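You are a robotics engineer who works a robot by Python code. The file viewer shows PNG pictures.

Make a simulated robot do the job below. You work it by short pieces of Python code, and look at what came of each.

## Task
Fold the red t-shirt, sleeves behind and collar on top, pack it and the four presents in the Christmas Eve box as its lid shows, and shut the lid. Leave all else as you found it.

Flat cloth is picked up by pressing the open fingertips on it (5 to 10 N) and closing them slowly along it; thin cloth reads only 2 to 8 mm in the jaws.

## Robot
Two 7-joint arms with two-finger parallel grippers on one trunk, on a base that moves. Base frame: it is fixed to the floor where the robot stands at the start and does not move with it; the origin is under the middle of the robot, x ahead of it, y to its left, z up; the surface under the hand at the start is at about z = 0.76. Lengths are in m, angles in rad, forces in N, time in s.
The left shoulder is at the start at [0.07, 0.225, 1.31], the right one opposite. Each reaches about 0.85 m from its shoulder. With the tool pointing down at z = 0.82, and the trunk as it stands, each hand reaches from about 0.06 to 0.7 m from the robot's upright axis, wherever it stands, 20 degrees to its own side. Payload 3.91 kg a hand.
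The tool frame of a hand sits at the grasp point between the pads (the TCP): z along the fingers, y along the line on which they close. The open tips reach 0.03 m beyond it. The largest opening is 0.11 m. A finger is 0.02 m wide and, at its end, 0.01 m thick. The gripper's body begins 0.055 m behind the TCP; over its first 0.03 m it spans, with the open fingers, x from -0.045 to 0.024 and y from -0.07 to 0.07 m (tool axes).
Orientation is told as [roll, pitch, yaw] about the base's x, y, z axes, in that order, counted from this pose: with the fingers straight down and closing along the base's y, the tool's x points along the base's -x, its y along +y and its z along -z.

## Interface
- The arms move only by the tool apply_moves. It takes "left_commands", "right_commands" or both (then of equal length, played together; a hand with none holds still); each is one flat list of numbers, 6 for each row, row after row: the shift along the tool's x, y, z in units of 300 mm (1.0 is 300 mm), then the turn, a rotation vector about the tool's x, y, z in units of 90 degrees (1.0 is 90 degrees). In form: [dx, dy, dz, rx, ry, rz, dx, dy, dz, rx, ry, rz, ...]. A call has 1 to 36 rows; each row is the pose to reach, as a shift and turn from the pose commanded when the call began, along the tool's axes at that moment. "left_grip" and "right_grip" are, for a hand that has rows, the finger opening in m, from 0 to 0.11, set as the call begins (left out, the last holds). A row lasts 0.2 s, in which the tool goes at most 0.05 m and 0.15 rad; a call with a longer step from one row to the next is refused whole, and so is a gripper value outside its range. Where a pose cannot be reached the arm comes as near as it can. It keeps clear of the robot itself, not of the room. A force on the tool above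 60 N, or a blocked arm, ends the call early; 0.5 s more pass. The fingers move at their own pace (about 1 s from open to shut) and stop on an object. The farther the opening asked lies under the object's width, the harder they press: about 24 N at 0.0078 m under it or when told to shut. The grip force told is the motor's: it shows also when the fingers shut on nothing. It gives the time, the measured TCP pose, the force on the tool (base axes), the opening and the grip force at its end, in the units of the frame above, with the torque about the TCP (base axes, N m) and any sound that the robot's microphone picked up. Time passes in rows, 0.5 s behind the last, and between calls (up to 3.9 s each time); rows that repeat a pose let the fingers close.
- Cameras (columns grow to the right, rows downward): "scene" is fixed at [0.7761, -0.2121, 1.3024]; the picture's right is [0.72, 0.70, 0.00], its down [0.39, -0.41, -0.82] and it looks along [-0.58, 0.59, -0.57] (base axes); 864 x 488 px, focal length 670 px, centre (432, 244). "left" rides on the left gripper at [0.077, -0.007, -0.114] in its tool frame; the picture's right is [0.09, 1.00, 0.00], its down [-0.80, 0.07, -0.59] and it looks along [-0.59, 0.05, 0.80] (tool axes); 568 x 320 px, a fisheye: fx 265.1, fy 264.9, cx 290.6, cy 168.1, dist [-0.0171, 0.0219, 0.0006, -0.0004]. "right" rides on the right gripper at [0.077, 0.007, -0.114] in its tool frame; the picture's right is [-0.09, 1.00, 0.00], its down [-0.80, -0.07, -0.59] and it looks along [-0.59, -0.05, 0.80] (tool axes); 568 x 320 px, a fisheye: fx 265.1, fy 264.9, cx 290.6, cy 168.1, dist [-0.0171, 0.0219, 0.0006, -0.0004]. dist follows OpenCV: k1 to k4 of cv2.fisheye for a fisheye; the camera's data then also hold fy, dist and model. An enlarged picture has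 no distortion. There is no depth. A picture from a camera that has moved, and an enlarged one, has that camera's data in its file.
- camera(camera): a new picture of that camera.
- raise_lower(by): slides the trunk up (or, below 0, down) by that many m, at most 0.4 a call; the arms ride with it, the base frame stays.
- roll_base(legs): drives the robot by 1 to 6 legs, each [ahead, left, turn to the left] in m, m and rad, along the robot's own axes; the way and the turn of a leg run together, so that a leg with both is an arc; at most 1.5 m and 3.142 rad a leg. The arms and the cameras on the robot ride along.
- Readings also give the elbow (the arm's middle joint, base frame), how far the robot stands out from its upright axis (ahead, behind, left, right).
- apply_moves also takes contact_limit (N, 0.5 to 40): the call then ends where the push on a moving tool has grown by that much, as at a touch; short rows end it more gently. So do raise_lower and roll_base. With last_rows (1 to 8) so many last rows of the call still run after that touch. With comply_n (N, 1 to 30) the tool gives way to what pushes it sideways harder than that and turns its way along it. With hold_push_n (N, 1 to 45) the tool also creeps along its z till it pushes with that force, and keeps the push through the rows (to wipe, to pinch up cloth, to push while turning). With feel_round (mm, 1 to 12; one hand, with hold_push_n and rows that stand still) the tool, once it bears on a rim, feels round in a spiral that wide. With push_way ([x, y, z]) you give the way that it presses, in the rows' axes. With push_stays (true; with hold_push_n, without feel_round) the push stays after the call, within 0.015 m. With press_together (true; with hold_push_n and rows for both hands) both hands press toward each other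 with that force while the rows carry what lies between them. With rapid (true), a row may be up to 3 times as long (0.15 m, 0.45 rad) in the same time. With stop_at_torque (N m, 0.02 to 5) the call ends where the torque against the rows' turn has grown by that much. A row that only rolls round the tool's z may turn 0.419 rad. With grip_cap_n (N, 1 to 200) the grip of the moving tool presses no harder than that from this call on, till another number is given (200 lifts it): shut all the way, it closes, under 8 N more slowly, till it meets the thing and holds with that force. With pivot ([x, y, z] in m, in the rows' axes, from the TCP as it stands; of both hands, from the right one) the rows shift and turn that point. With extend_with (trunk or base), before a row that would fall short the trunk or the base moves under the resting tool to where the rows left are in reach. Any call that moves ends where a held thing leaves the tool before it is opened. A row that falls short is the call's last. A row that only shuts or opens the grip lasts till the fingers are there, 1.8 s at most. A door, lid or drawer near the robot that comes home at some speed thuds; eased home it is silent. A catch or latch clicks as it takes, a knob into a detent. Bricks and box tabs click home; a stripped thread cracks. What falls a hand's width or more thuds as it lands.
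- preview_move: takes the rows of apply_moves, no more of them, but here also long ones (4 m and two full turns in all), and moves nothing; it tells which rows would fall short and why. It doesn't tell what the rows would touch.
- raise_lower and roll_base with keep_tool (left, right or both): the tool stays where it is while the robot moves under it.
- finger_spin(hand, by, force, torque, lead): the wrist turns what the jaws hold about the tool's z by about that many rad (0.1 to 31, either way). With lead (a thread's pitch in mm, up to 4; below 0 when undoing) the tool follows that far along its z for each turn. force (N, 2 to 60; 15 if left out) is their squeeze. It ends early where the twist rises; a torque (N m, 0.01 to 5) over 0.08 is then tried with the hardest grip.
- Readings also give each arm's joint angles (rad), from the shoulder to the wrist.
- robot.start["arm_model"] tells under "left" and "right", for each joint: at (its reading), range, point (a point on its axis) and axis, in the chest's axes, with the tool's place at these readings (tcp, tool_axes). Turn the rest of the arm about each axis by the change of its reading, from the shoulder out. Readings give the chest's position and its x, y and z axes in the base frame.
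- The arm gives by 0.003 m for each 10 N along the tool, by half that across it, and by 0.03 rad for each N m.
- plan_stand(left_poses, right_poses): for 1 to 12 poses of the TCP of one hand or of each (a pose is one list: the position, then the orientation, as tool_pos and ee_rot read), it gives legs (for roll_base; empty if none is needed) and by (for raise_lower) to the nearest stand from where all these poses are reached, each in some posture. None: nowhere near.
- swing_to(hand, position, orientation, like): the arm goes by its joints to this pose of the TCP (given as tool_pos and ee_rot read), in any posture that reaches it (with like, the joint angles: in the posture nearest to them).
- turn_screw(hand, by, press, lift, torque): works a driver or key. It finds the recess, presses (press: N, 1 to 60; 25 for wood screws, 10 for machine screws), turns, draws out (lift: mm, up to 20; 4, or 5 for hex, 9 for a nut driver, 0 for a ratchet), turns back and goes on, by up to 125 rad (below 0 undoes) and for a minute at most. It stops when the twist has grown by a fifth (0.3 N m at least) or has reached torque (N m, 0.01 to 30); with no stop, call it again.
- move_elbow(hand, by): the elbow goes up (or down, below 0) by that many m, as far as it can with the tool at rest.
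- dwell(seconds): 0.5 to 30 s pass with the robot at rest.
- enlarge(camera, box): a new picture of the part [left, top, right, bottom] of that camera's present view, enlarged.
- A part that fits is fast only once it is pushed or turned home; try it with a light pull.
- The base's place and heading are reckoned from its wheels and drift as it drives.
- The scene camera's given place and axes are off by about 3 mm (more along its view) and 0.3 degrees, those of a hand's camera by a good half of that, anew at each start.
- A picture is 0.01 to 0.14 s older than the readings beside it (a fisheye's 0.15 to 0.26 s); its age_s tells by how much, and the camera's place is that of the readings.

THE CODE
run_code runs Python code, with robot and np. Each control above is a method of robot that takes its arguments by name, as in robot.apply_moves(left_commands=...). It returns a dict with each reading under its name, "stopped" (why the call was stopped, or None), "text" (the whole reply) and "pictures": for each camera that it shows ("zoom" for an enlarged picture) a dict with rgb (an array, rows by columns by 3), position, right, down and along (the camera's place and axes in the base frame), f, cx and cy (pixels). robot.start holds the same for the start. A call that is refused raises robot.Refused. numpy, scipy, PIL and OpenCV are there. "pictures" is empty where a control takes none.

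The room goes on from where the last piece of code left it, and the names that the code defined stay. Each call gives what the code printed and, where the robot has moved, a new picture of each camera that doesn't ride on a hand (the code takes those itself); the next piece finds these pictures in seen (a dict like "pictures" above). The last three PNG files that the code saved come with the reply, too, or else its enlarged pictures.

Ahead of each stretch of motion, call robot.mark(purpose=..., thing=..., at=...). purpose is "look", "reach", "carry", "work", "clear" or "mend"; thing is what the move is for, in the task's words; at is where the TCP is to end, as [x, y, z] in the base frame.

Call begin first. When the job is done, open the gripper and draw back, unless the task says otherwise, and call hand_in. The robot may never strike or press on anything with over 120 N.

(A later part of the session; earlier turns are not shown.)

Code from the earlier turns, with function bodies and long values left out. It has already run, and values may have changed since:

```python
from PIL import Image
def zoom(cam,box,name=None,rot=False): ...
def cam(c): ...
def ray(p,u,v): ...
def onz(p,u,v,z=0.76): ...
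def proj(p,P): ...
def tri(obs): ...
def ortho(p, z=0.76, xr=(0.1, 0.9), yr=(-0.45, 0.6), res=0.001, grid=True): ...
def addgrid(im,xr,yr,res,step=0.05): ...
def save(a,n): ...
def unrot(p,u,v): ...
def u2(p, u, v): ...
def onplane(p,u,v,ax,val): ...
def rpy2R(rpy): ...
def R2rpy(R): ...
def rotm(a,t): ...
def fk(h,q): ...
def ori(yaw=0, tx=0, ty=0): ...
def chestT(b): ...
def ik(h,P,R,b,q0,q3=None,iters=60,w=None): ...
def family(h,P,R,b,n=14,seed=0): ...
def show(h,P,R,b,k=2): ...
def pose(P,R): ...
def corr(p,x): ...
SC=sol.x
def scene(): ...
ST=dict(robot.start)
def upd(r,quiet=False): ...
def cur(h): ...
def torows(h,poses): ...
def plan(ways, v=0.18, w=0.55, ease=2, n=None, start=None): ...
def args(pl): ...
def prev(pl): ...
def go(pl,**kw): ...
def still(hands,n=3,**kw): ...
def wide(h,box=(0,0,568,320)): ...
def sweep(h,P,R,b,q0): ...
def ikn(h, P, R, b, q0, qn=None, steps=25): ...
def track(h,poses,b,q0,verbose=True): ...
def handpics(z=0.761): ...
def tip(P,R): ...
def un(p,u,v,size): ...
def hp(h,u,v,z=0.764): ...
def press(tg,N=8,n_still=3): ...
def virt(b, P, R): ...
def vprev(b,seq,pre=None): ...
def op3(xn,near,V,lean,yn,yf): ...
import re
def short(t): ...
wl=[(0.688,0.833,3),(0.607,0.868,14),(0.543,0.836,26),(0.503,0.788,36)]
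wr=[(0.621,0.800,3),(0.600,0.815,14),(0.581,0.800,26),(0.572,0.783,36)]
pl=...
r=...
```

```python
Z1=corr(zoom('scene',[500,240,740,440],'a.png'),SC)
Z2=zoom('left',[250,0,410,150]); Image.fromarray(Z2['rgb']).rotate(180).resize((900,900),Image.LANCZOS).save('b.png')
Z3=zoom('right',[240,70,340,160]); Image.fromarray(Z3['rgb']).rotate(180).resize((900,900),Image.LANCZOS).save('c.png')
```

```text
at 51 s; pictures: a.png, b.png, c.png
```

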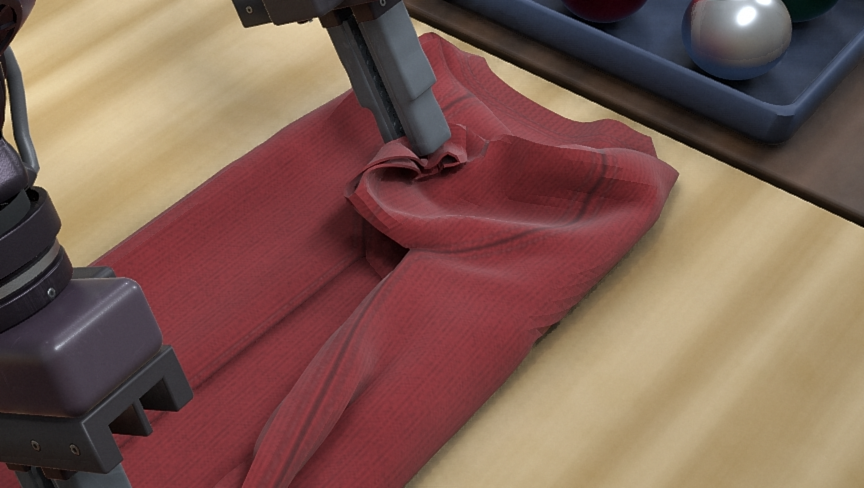

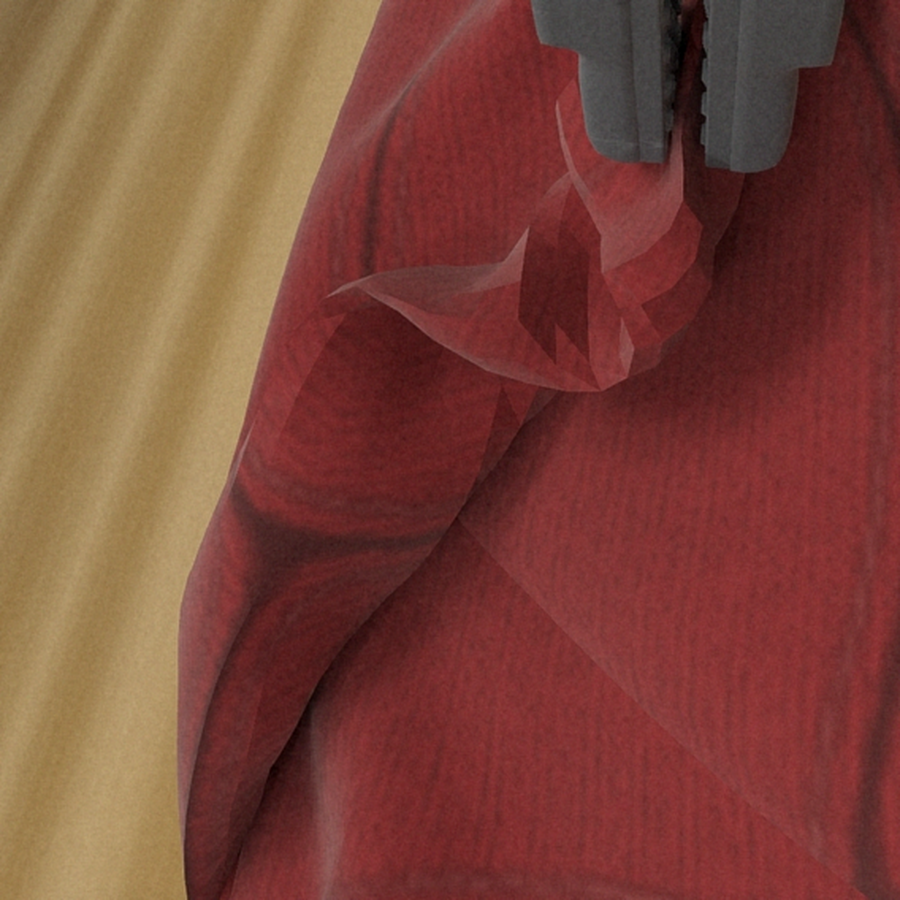

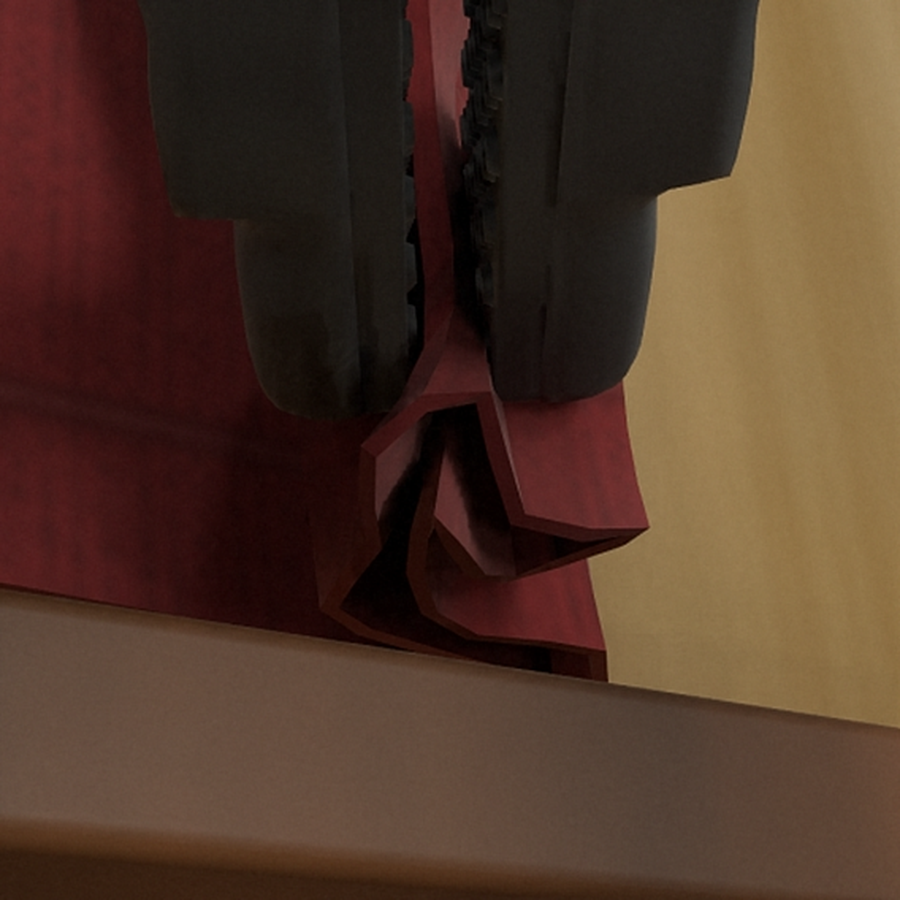

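```python
robot.mark(purpose='clear',thing='red t-shirt',at=[0.52,0.085,0.84])
r=still(['left','right'],n=1,left_grip=0.034,right_grip=0.034)
Z1=corr(zoom('scene',[500,240,740,440],'a.png'),SC)
Z2=zoom('left',[230,0,410,150]); Image.fromarray(Z2['rgb']).rotate(180).resize((900,900),Image.LANCZOS).save('b.png')
Z3=zoom('right',[230,70,360,170]); Image.fromarray(Z3['rgb']).rotate(180).resize((900,900),Image.LANCZOS).save('c.png')
```

```text
t 51.8 stopped None
  left [0.4828, 0.3829, 0.814] [0.623, 0.0, -1.571] F [-1.3, 1.3, -1.1] open 0.0338 0.1 
      q [0.777, 1.206, -1.923, 2.004, 0.257, -0.787, -0.056] elb [0.263, 0.619, 1.217]
  right [0.5547, 0.0847, 0.8073] [-0.625, -0.003, 1.567] F [2.2, -2.3, 1.0] open 0.0346 0.1 
      q [1.306, 0.195, -2.257, 1.628, -0.686, -0.913, 1.319] elb [0.462, -0.148, 1.22]
  >> left joints allow a turn about the tool's z of: [3.142, -3.316]
  >> right joints allow a turn about the tool's z of: [4.712, -4.712]
at 52 s; pictures: scene, a.png, b.png, c.png
```

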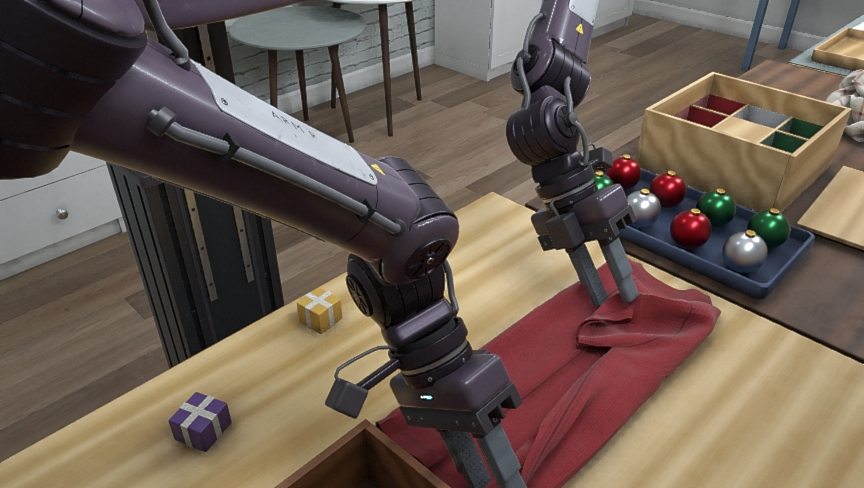

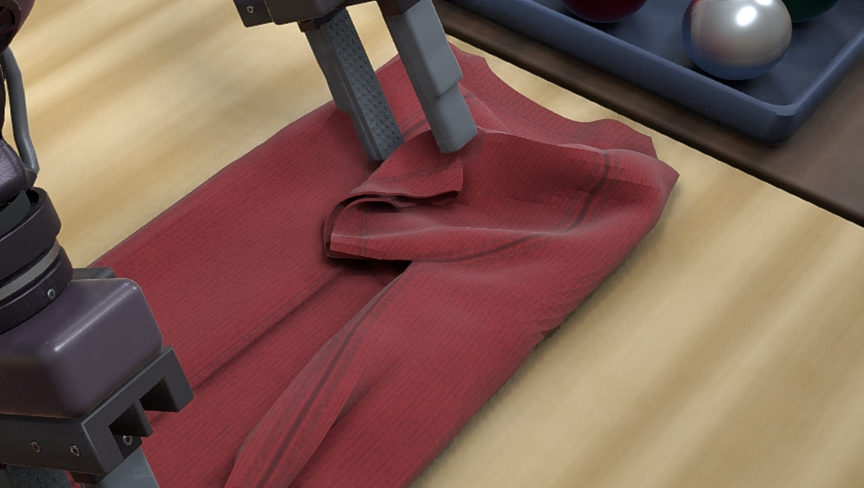

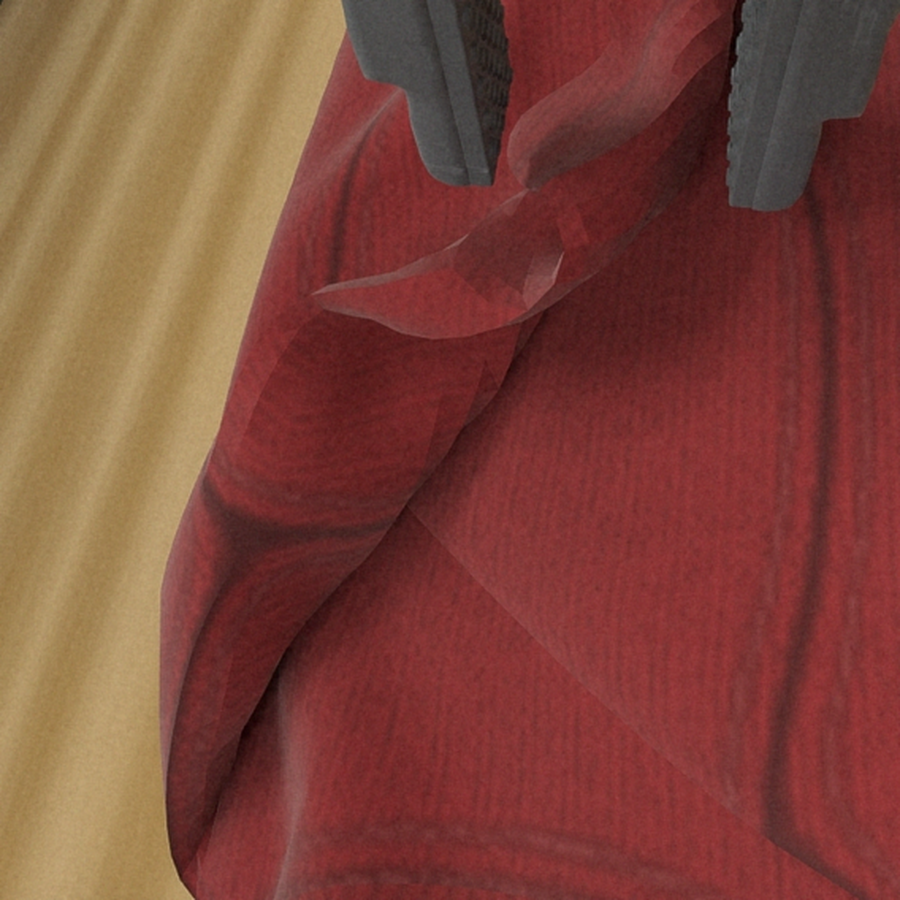

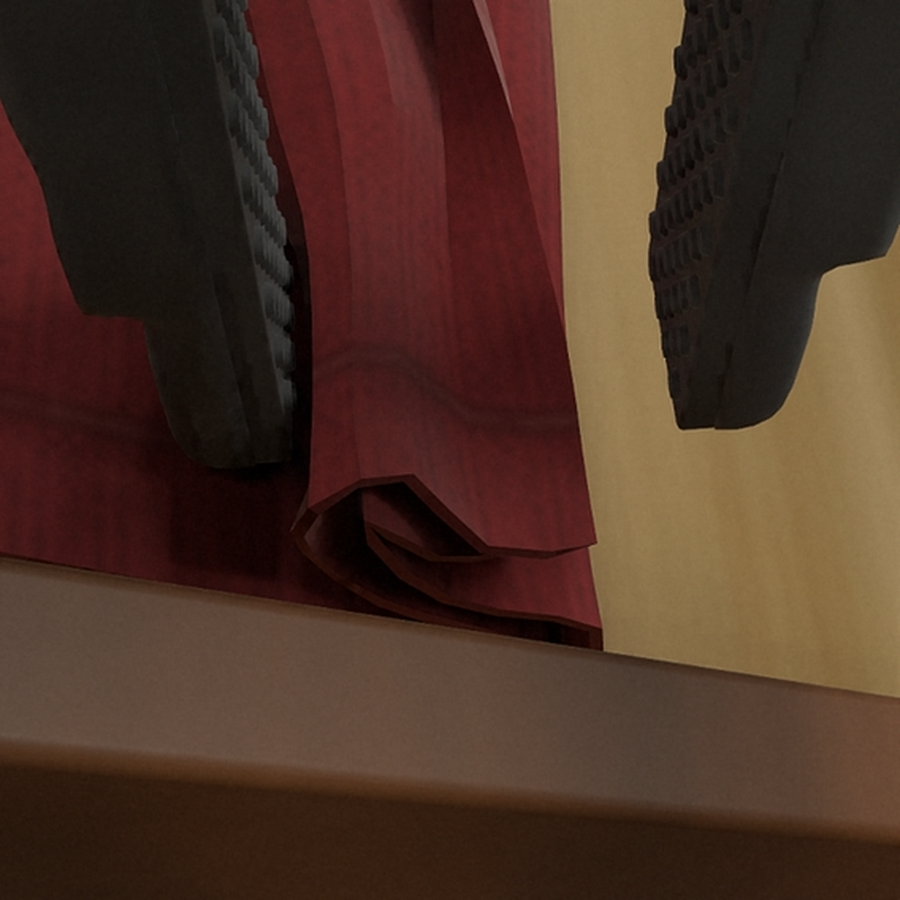

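```python
for yy in (0.064,0.069):
    print('y',yy)
    for n,(u,v) in dict(tailedge=(596,545),tailmid=(485,548),taillow=(470,558),apextop=(410,476),apex=(293,530),flaptop1=(480,608),flaptop2=(600,630),flapbot=(440,618),fold=(602,648)).items():
        print('  ',n,onplane(*un(Z3,u,v,900),1,yy).round(4))
print('finger tips',onplane(*un(Z3,680,428,900),1,0.076).round(4),onplane(*un(Z3,292,460,900),1,0.076).round(4))
Z4=corr(zoom('scene',[560,270,704,360],'a.png'),SC)
Z5=zoom('left',[240,70,380,200]); Image.fromarray(Z5['rgb']).rotate(180).resize((900,900),Image.LANCZOS).save('b.png')
Z6=corr(zoom('scene',[440,380,640,488],'c.png'),SC)
```

```text
y 0.064
   tailedge [0.5758 0.064  0.7909]
   tailmid [0.5671 0.064  0.7865]
   taillow [0.5671 0.064  0.7842]
   apextop [0.5532 0.064  0.7957]
   apex [0.5501 0.064  0.7832]
   flaptop1 [0.5749 0.064  0.775 ]
   flaptop2 [0.5893 0.064  0.7747]
   flapbot [0.5728 0.064  0.7715]
   fold [0.5928 0.064  0.7708]
y 0.069
   tailedge [0.5841 0.069  0.7817]
   tailmid [0.5746 0.069  0.7769]
   taillow [0.5747 0.069  0.7744]
   apextop [0.5595 0.069  0.7869]
   apex [0.5562 0.069  0.7733]
   flaptop1 [0.5831 0.069  0.7643]
   flaptop2 [0.5989 0.069  0.764 ]
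   flapbot [0.5809 0.069  0.7605]
   fold [0.6026 0.069  0.7598]
finger tips [0.5857 0.076  0.7936] [0.5566 0.076  0.7729]
at 52 s; pictures: a.png, b.png, c.png
```

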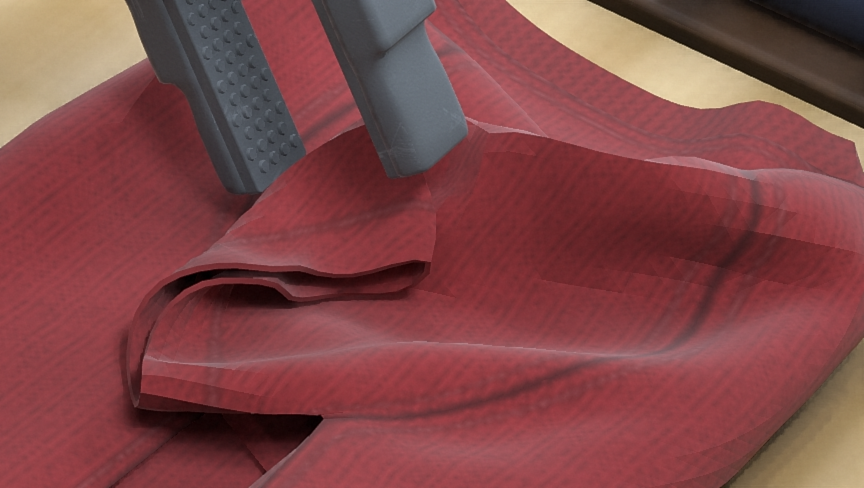

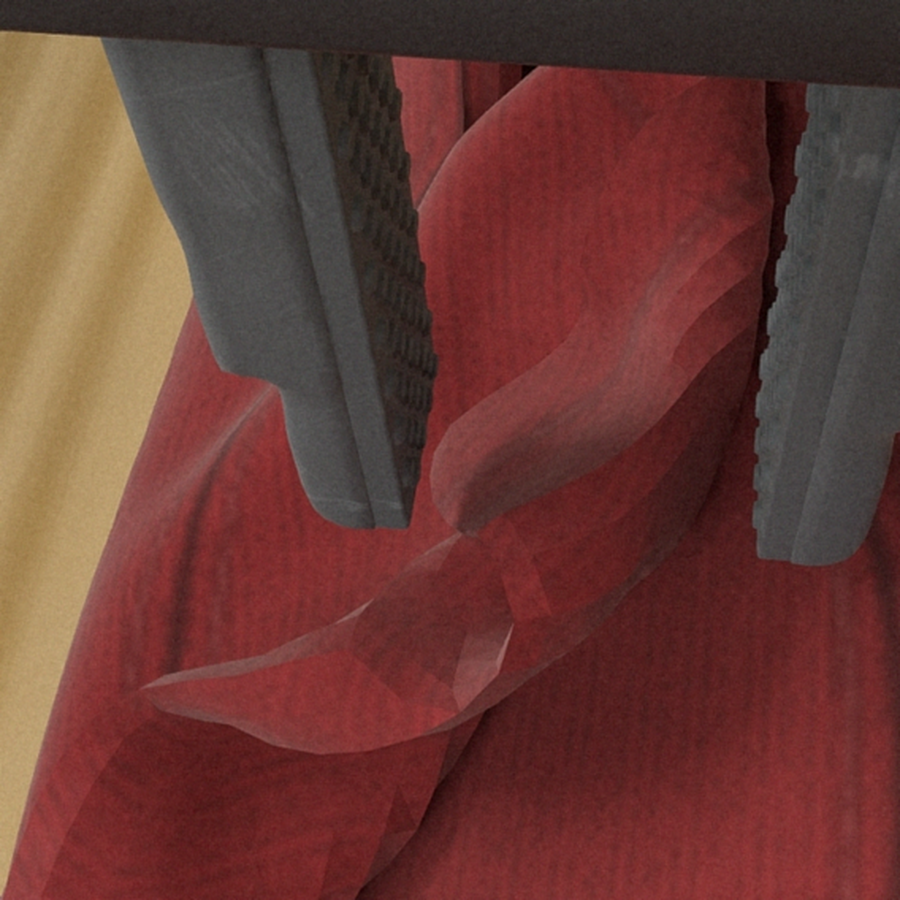

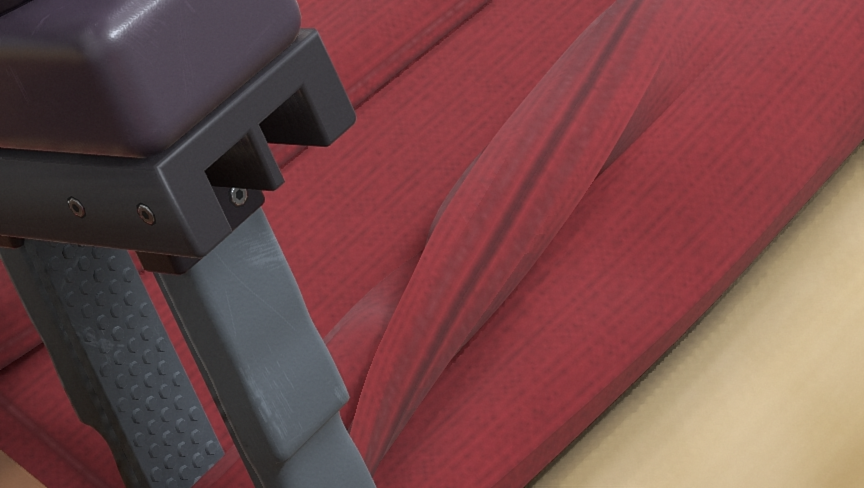

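```python
for a,b_ in [((430,265),(436,470)),((433,205),(465,532)),((478,122),(146,688)),((478,122),(500,660)),((140,408),(545,66)),((322,417),(520,68))]:
    print(a,b_,tri([(Z4,)+a,un(Z5,*b_,900)]))
print('finger',tri([(Z4,388,178),un(Z5,408,528,900)]))
for z in (0.78,0.79): print(z,[onz(Z4,u,v,z).round(3)[:2] for u,v in [(430,265),(433,205),(478,122),(300,272),(160,290),(140,408),(300,160)]])
```

```text
(430, 265) (436, 470) (array([0.5290938 , 0.37441299, 0.78115632]), [0.0003, 0.0003])
(433, 205) (465, 532) (array([0.52042166, 0.38676813, 0.78520961]), [0.0014, 0.0014])
(478, 122) (146, 688) (array([0.52779126, 0.40510086, 0.80674345]), [0.009, 0.009])
(478, 122) (500, 660) (array([0.51290256, 0.40742447, 0.79105966]), [0.0061, 0.0061])
(140, 408) (545, 66) (array([0.51542563, 0.30376611, 0.77681062]), [0.0094, 0.0094])
(322, 417) (520, 68) (array([0.53251491, 0.31307589, 0.78057865]), [0.0073, 0.0073])
finger (array([0.51571252, 0.38633398, 0.79200027]), [0.005, 0.005])
0.78 [array([0.529, 0.376]), array([0.519, 0.394]), array([0.511, 0.427]), array([0.51 , 0.354]), array([0.492, 0.328]), array([0.51 , 0.295]), array([0.489, 0.387])]
0.79 [array([0.534, 0.365]), array([0.524, 0.383]), array([0.516, 0.415]), array([0.515, 0.343]), array([0.497, 0.318]), array([0.515, 0.285]), array([0.495, 0.376])]
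at 52 s; pictures: none, as the robot has not moved
```

```python
robot.mark(purpose='work',thing='red t-shirt',at=[0.49,0.085,0.813])
pl=plan({'left':[tip([0.503,0.380,0.799],ori(-90,20)),tip([0.508,0.374,0.796],ori(-90,-6))],'right':[tip([0.572,0.085,0.794],ori(90,20)),tip([0.566,0.083,0.793],ori(90,-6))]},v=0.12,w=0.6,ease=1)
st={h:pl[h][-1] for h in pl}
def sweepplan(start=None):
    return plan({'left':[tip([0.504,0.373,0.7835],ori(-90,-10)),tip([0.46,0.374,0.7835],ori(-90,-10)),tip([0.412,0.376,0.785],ori(-90,-10)),tip([0.395,0.376,0.825],ori(-90,-6))],
    'right':[tip([0.560,0.083,0.781],ori(90,-10)),tip([0.522,0.083,0.781],ori(90,-10)),tip([0.482,0.083,0.783],ori(90,-10)),tip([0.467,0.083,0.823],ori(90,-6))]},v=0.07,ease=1,start=start)
p2=sweepplan(st)
r=prev({h:pl[h]+p2[h] for h in pl})
if 'every row' in r['text']:
    r=go(pl,left_grip=0.08,right_grip=0.08)
    if min(ST['left_opening'],ST['right_opening'])>0.075:
        r=go(sweepplan())
    H=handpics()
    Z1=corr(zoom('scene',[440,230,760,488],'c.png'),SC)
```

```text
preview rows 20 : every row is in reach
t 54.1 stopped None
  left [0.5106, 0.3728, 0.8254] [-0.099, 0.005, -1.567] F [1.4, 1.9, -1.4] open 0.0803 0.1 
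      q [1.025, 0.888, -1.574, 1.627, -1.229, -0.302, 0.695] elb [0.3549, 0.565, 1.204]
  right [0.5685, 0.0829, 0.8228] [0.105, -0.005, 1.567] F [0.9, 0.8, 1.0] open 0.0796 0.0 
      q [1.335, 0.154, -2.012, 1.22, -1.086, 0.03, 1.103] elb [0.467, -0.133, 1.2321]
  >> left joints allow a turn about the tool's z of: [4.014, -2.443]
  >> right joints allow a turn about the tool's z of: [2.269, -4.363]
t 56.9 stopped None
  left [0.3989, 0.3772, 0.8554] [-0.108, -0.005, -1.574] F [0.3, 0.8, -2.5] open 0.0803 0.1 
      q [0.963, 1.147, -1.613, 2.059, -1.206, -0.407, 0.84] elb [0.296, 0.61, 1.229]
  right [0.4706, 0.0828, 0.8526] [0.101, 0.005, 1.576] F [1.8, -1.4, 1.2] open 0.0796 0.0 
      q [1.351, 0.29, -1.97, 1.667, -1.152, -0.159, 1.36] elb [0.462, -0.174, 1.239]
  >> left joints allow a turn about the tool's z of: [3.84, -2.094]
  >> right joints allow a turn about the tool's z of: [1.745, -4.712]
at 57 s; pictures: scene, a.png, b.png, c.png
```

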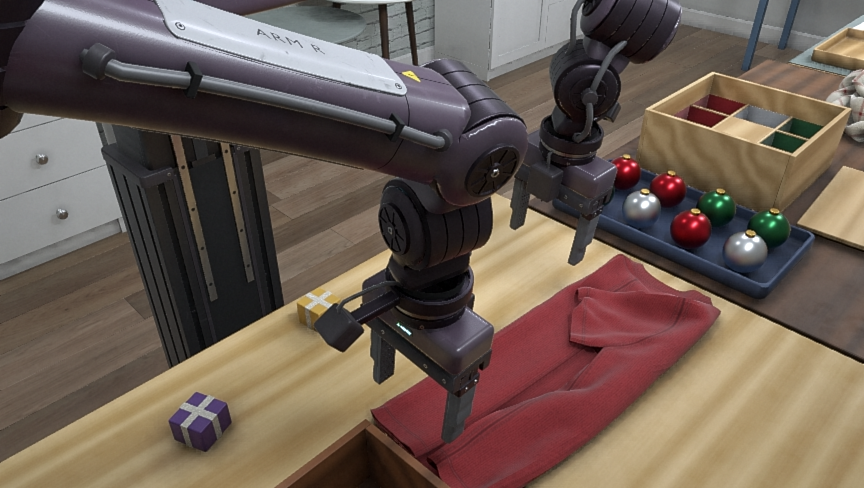

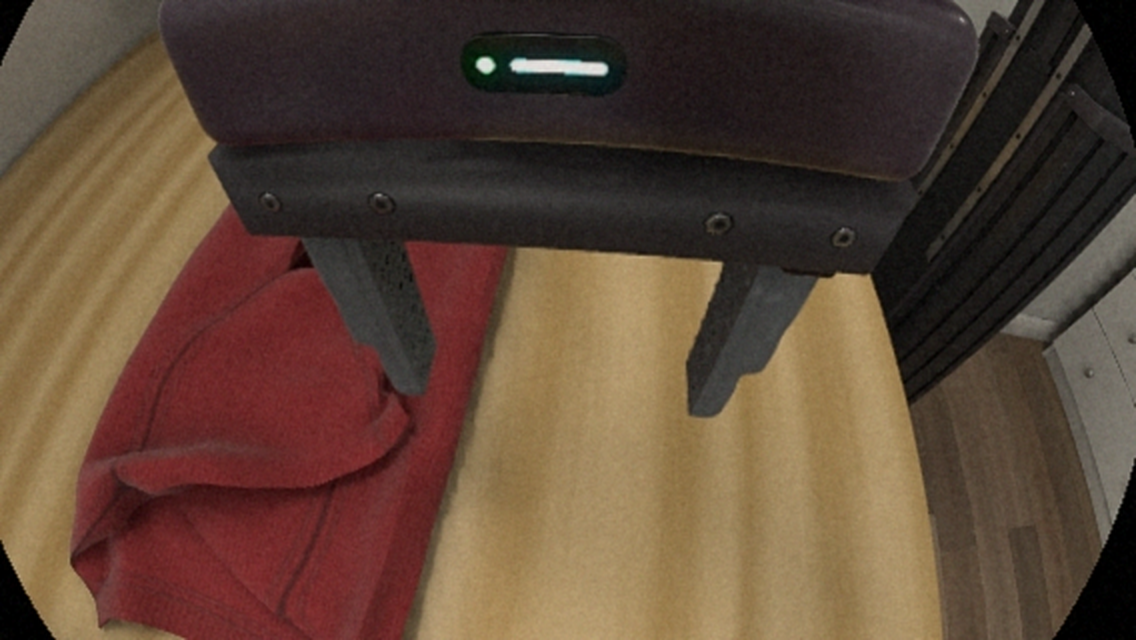

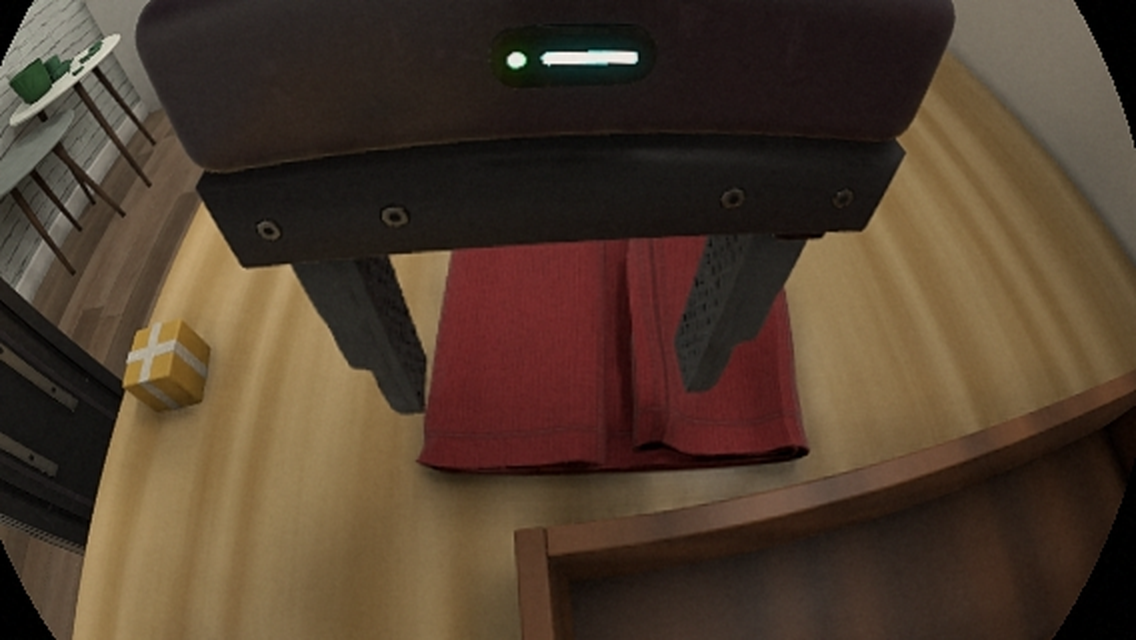

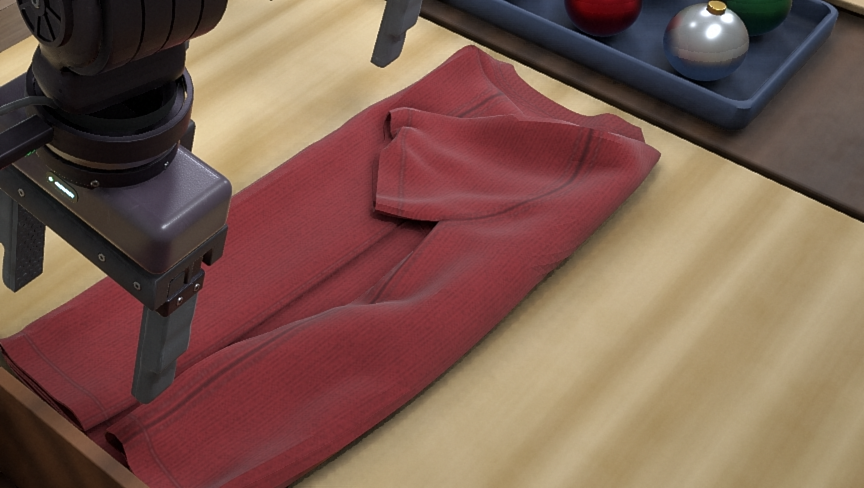

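```python
print('hem',hp('right',417,462,0.767),hp('right',808,452,0.767),'mid',hp('right',620,471,0.762),'edges',hp('right',450,255,0.766),hp('right',786,290,0.766))
print('collar end',hp('left',72,557,0.768),hp('left',103,626,0.763),'near edge',hp('left',405,638,0.765),hp('left',505,255,0.765))
save(ortho(scene(),z=0.766,xr=(0.33,0.7),yr=(0.0,0.55),res=0.0005),'a.png')
Lw=wide('left',(150,0,568,200)); Rw=wide('right',(120,0,400,260))
save(ortho(Lw,z=0.766,xr=(0.33,0.7),yr=(0.0,0.55),res=0.0005),'b.png')
save(ortho(H['right'],z=0.766,xr=(0.33,0.7),yr=(0.0,0.55),res=0.0005),'c.png')
```

```text
hem [0.4041 0.0799 0.767 ] [0.5636 0.0615 0.767 ] mid [0.4864 0.0692 0.762 ] edges [0.4157 0.1919 0.766 ] [0.58   0.1426 0.766 ]
collar end [0.5899 0.4751 0.768 ] [0.5663 0.4978 0.763 ] near edge [0.436  0.4625 0.765 ] [0.4224 0.2781 0.765 ]
at 57 s; pictures: a.png, b.png, c.png
```

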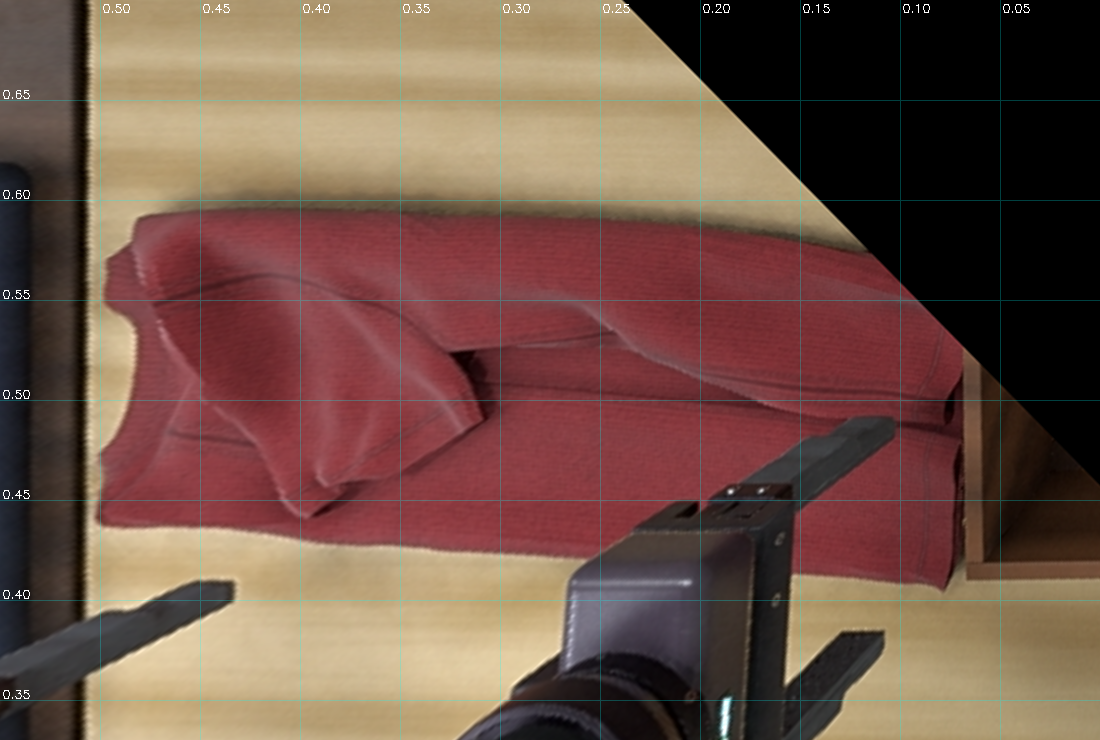

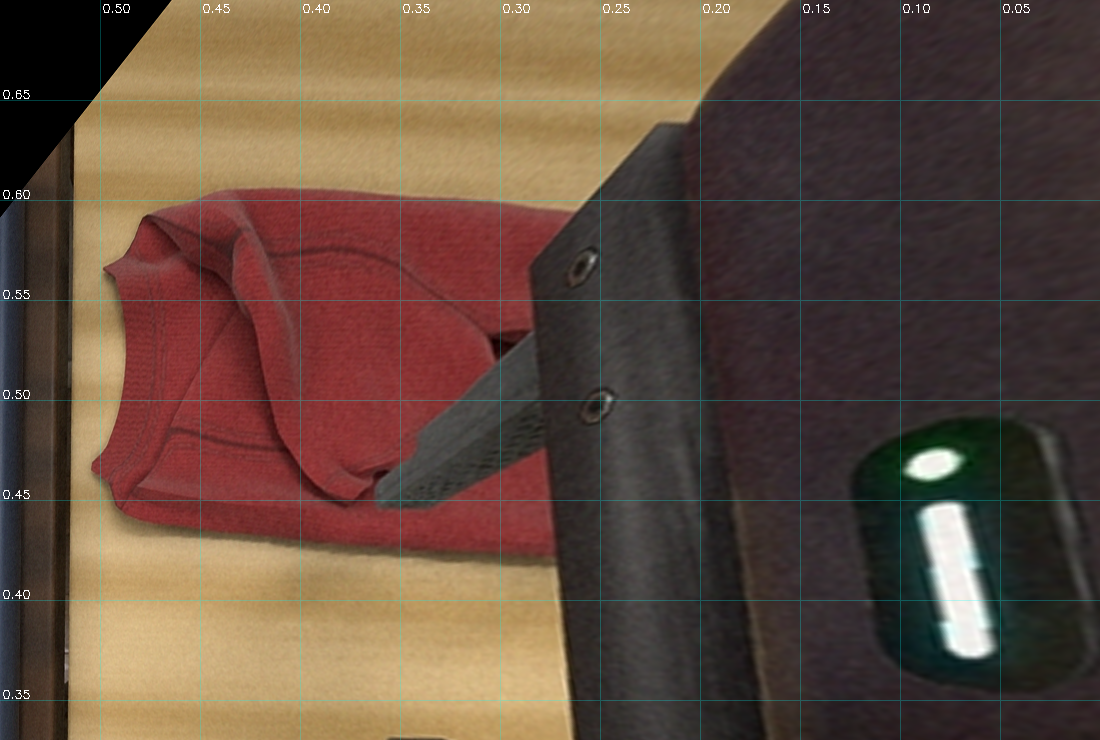

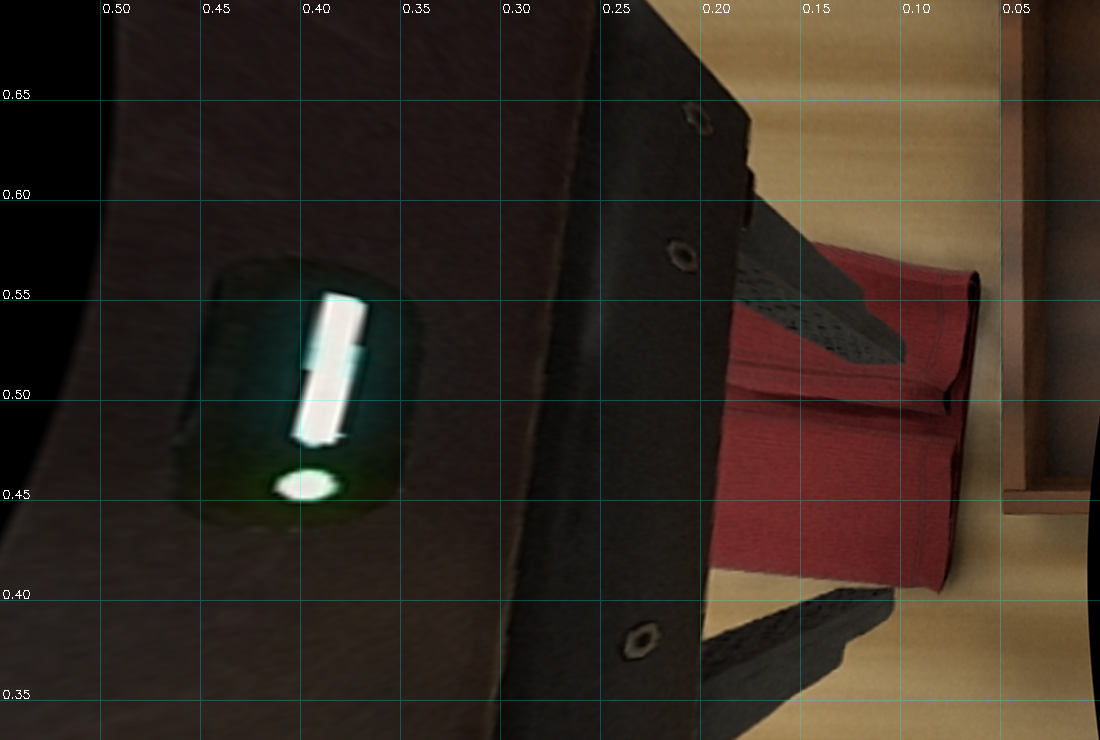

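```python
def op3b(V,lean,yn=-6,yf=174):
    N0=np.array([0.425,0.109]);F0=np.array([0.551,0.094]);N1=np.array([0.447,0.425]);F1=np.array([0.574,0.425])
    ks=[(0,0.83,0),(0,0.765,0),(0.12,0.85,0),(0.5,0.905,0.3),(0.85,0.85,0.8),(1,0.795,1)]
    return {'left':[tip(list(N0+(N1-N0)*s)+[z],ori(yn*(1-s),V,l*lean)) for s,z,l in ks],'right':[tip(list(F0+(F1-F0)*s)+[z],ori(180+(yf-180)*(1-s),-V,l*lean)) for s,z,l in ks]}
for V,lean in ((8,0),(8,15),(11,10)):
  for b in [(0.108,0.119,20,0),(0.108,0.119,25,0),(0.108,0.119,28,0),(0.108,0.119,22,-0.05),(0.108,0.119,26,-0.05),(0.08,0.119,22,-0.08)]:
    print(V,lean,b,short(vprev(b,op3b(V,lean))))
```

```text
8 0 (0.108, 0.119, 20, 0) right: row 7 (row 7: the arm would meet the robot's body; by 0.074 m and 0.0
8 0 (0.108, 0.119, 25, 0) right: row 7 (row 7: the arm would meet the robot's body; by 0.043 m and 0.0
8 0 (0.108, 0.119, 28, 0) right: row 7 (row 7: the arm would meet the robot's body; by 0.023 m and 0.0
8 0 (0.108, 0.119, 22, -0.05) right: row 7 (row 7: the arm would meet the robot's body; by 0.045 m and 0.0
8 0 (0.108, 0.119, 26, -0.05) right: row 7 (row 7: the arm would meet the robot's body; by 0.012 m and 0.0
8 0 (0.08, 0.119, 22, -0.08) right: row 7 (row 7: the arm would meet the robot's body; by 0.049 m and 0.0
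8 15 (0.108, 0.119, 20, 0) OK
8 15 (0.108, 0.119, 25, 0) OK
8 15 (0.108, 0.119, 28, 0) OK
8 15 (0.108, 0.119, 22, -0.05) OK
8 15 (0.108, 0.119, 26, -0.05) OK
8 15 (0.08, 0.119, 22, -0.08) OK
11 10 (0.108, 0.119, 20, 0) right: row 7 (row 7: the arm would meet the robot's body; by 0.035 m and 0.017
11 10 (0.108, 0.119, 25, 0) OK
11 10 (0.108, 0.119, 28, 0) OK
11 10 (0.108, 0.119, 22, -0.05) OK
11 10 (0.108, 0.119, 26, -0.05) OK
11 10 (0.08, 0.119, 22, -0.08) OK
at 57 s; pictures: scene
```

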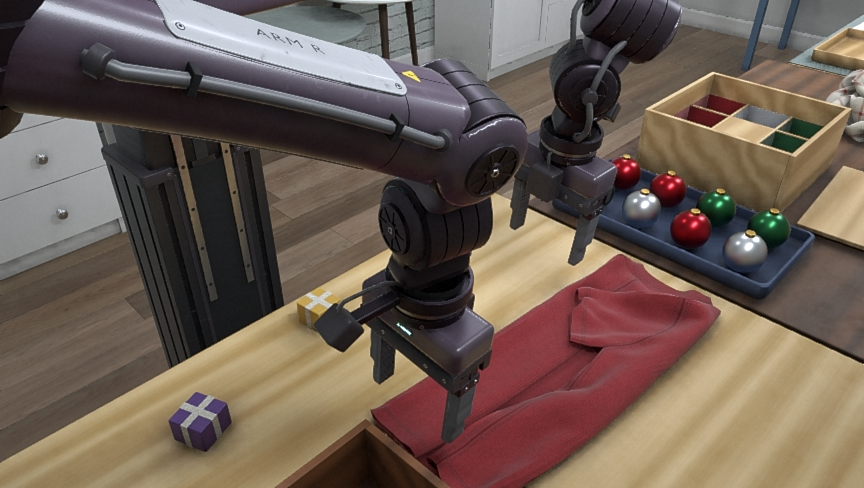

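```python
b=(0.108,0.119,25,0)
for sep in (0.04,0.08,0.10,0.12):
    s={'left':[tip([0.49-sep/2,0.2,0.85],ori(0,0))],'right':[tip([0.49+sep/2,0.2,0.85],ori(180,0))]}
    print(sep,short(vprev(b,s)))
def op4(yr,yl,V):
    return {'right':[tip([0.445,0.30,z],ori(yr,V)) for z in (0.85,0.77,0.9)],'left':[tip([0.572,0.30,z],ori(yl,-V)) for z in (0.85,0.77,0.9)]}
for b in [(0.108,0.119,25,0),(0.108,0.119,10,0),(0.108,0.119,0,-0.03)]:
    for yr,yl,V in ((179,-179,10),(179,-179,14),(0,-179,8),(20,-160,8)):
        print(b,yr,yl,V,short(vprev(b,op4(yr,yl,V))))
```

```text
0.04 left: row 2 (row 2: the arm would meet the other arm; by 0.082 m and 0.262
0.08 left: row 2 (row 2: the arm would meet the other arm; by 0.064 m and 0.209
0.1 OK
0.12 OK
(0.108, 0.119, 25, 0) 179 -179 10 left: row 3 (row 3: the arm would meet the other arm; by 0.045 m and 0.0
(0.108, 0.119, 25, 0) 179 -179 14 left: row 2, 3, 4 (row 2: the arm would meet the robot's body; by 0.005 m and 0.035
(0.108, 0.119, 25, 0) 0 -179 8 left: row 2, 3, 4 (row 2: the arm would meet the other arm; by 0.033 m and 0.175 | right: row 2, 3, 4 (row 2: joint 5, 7 at its end (1 is at the shoulder); by 0.019 m and 0.436
(0.108, 0.119, 25, 0) 20 -160 8 left: row 2 (row 2: the arm would meet the other arm; by 0.022 m and 0.105 | right: row 2, 4 (row 2: the arm would meet the other arm; by 0.005 m and 0.105
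(0.108, 0.119, 10, 0) 179 -179 10 OK
(0.108, 0.119, 10, 0) 179 -179 14 OK
(0.108, 0.119, 10, 0) 0 -179 8 right: row 2, 4 (row 2: joint 5, 7 at its end (1 is at the shoulder); by 0.018 m and 0.192
(0.108, 0.119, 10, 0) 20 -160 8 right: row 4 (row 4: joint 5, 7 at its end (1 is at the shoulder); by 0.006 m and 0.0
(0.108, 0.119, 0, -0.03) 179 -179 10 right: row 2, 3, 4 (row 2: the arm would meet the robot's body; by 0.02 m and 0.14
(0.108, 0.119, 0, -0.03) 179 -179 14 right: row 2, 3, 4 (row 2: the arm would meet the robot's body; by 0.025 m and 0.175
(0.108, 0.119, 0, -0.03) 0 -179 8 right: row 2, 3, 4 (row 2: joint 5, 7 at its end (1 is at the shoulder); by 0.02 m and 0.157
(0.108, 0.119, 0, -0.03) 20 -160 8 right: row 2, 3, 4 (row 2: the arm would meet the robot's body; by 0.006 m and 0.035
at 57 s; pictures: scene
```

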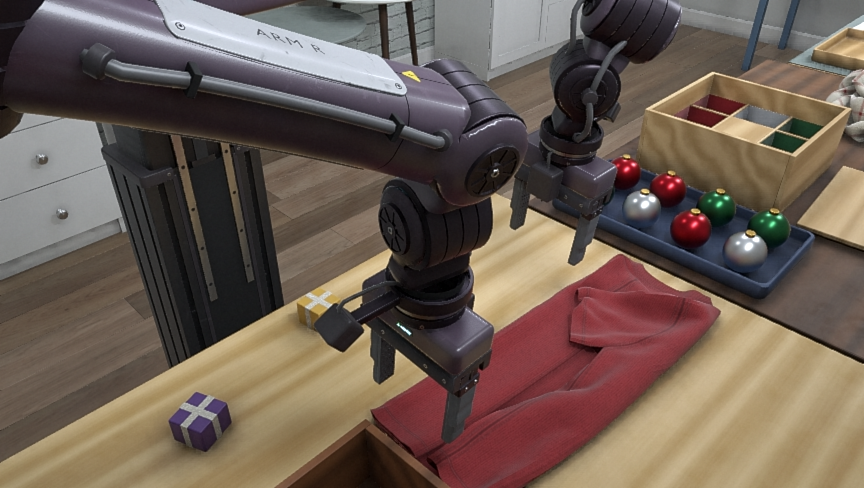

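```python
for hd in (14,17,20,23):
    b=(0.108,0.119,hd,0)
    print(hd,'op3',short(vprev(b,op3b(5,15))),'|',short(vprev(b,op3b(5,22))))
    print(hd,'op4',short(vprev(b,op4(179,-179,11))))
```

```text
14 op3 right: row 7 (row 7: the arm would meet the robot's body; by 0.04 m and 0.035 | right: row 7 (row 7: the arm would meet the robot's body; by 0.006 m and 0.0
14 op4 OK
17 op3 right: row 7 (row 7: the arm would meet the robot's body; by 0.017 m and 0.017 | OK
17 op4 OK
20 op3 OK | OK
20 op4 OK
23 op3 OK | OK
23 op4 left: row 3 (row 3: the arm would meet the robot's body; by 0.016 m and 0.0
at 57 s; pictures: scene
```

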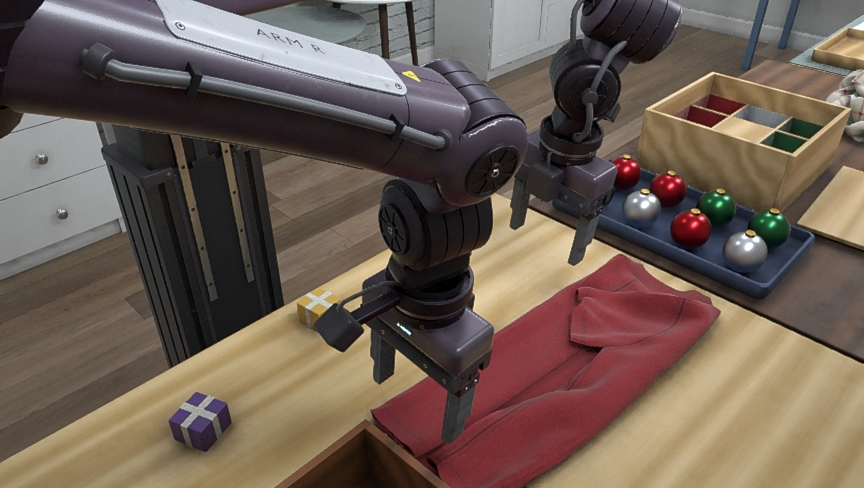

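```python
robot.mark(purpose='reach',thing='red t-shirt',at=[0.551,0.094,0.80])
r=upd(robot.roll_base(legs=[[0,0,0.355]])); print(r['robot x, y, heading'])
N0=np.array([0.425,0.109]);F0=np.array([0.551,0.094])
ways={'left':[tip([0.385,0.22,0.83],ori(-25,3)),tip([0.42,0.125,0.815],ori(-8,5)),tip(list(N0)+[0.79],ori(-6,5))],
'right':[tip([0.535,0.125,0.83],ori(155,-3)),tip([0.551,0.098,0.815],ori(172,-5)),tip(list(F0)+[0.79],ori(174,-5))]}
pl=plan(ways,v=0.2,w=0.6)
r=prev(pl)
if 'every row' in r['text']:
    r=go(pl,left_grip=0.042,right_grip=0.042)
    H=handpics()
    save(np.vstack([ortho(H[h],z=0.766,xr=(0.36,0.62),yr=(0.0,0.3),res=0.0005) for h in('left','right')]),'c.png')
```

```text
t 58.6 stopped None
  left [0.2932, 0.4606, 0.8553] [-0.11, -0.003, -1.224] F [-1.3, 1.8, -1.3] open 0.0803 0.1 
      q [0.963, 1.145, -1.613, 2.059, -1.206, -0.407, 0.84] elb [0.116, 0.645, 1.229]
  right [0.462, 0.209, 0.8521] [0.103, 0.005, 1.929] F [2.4, 0.1, 2.2] open 0.0796 0.0 
      q [1.351, 0.291, -1.972, 1.667, -1.152, -0.157, 1.36] elb [0.542, -0.034, 1.239]
[0.1091, 0.1235, 0.353]
preview rows 13 : every row is in reach
t 62.2 stopped None
  left [0.4224, 0.109, 0.8205] [0.011, -0.089, -0.105] F [0.5, 1.7, -1.1] open 0.0425 0.0 
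      q [1.07, -0.147, -1.883, 1.424, -1.23, -0.545, 2.677] elb [0.359, 0.385, 1.1641]
  right [0.5536, 0.0949, 0.8199] [0.01, -0.089, 3.032] F [0.6, 0.5, 0.1] open 0.0425 0.1 
      q [1.421, 0.606, -2.155, 1.639, -0.925, -0.082, -0.094] elb [0.542, -0.128, 1.262]
  >> left joints allow a turn about the tool's z of: [2.094, -3.142]
  >> right joints allow a turn about the tool's z of: [3.316, -2.967]
at 62 s; pictures: scene, a.png, b.png, c.png
```

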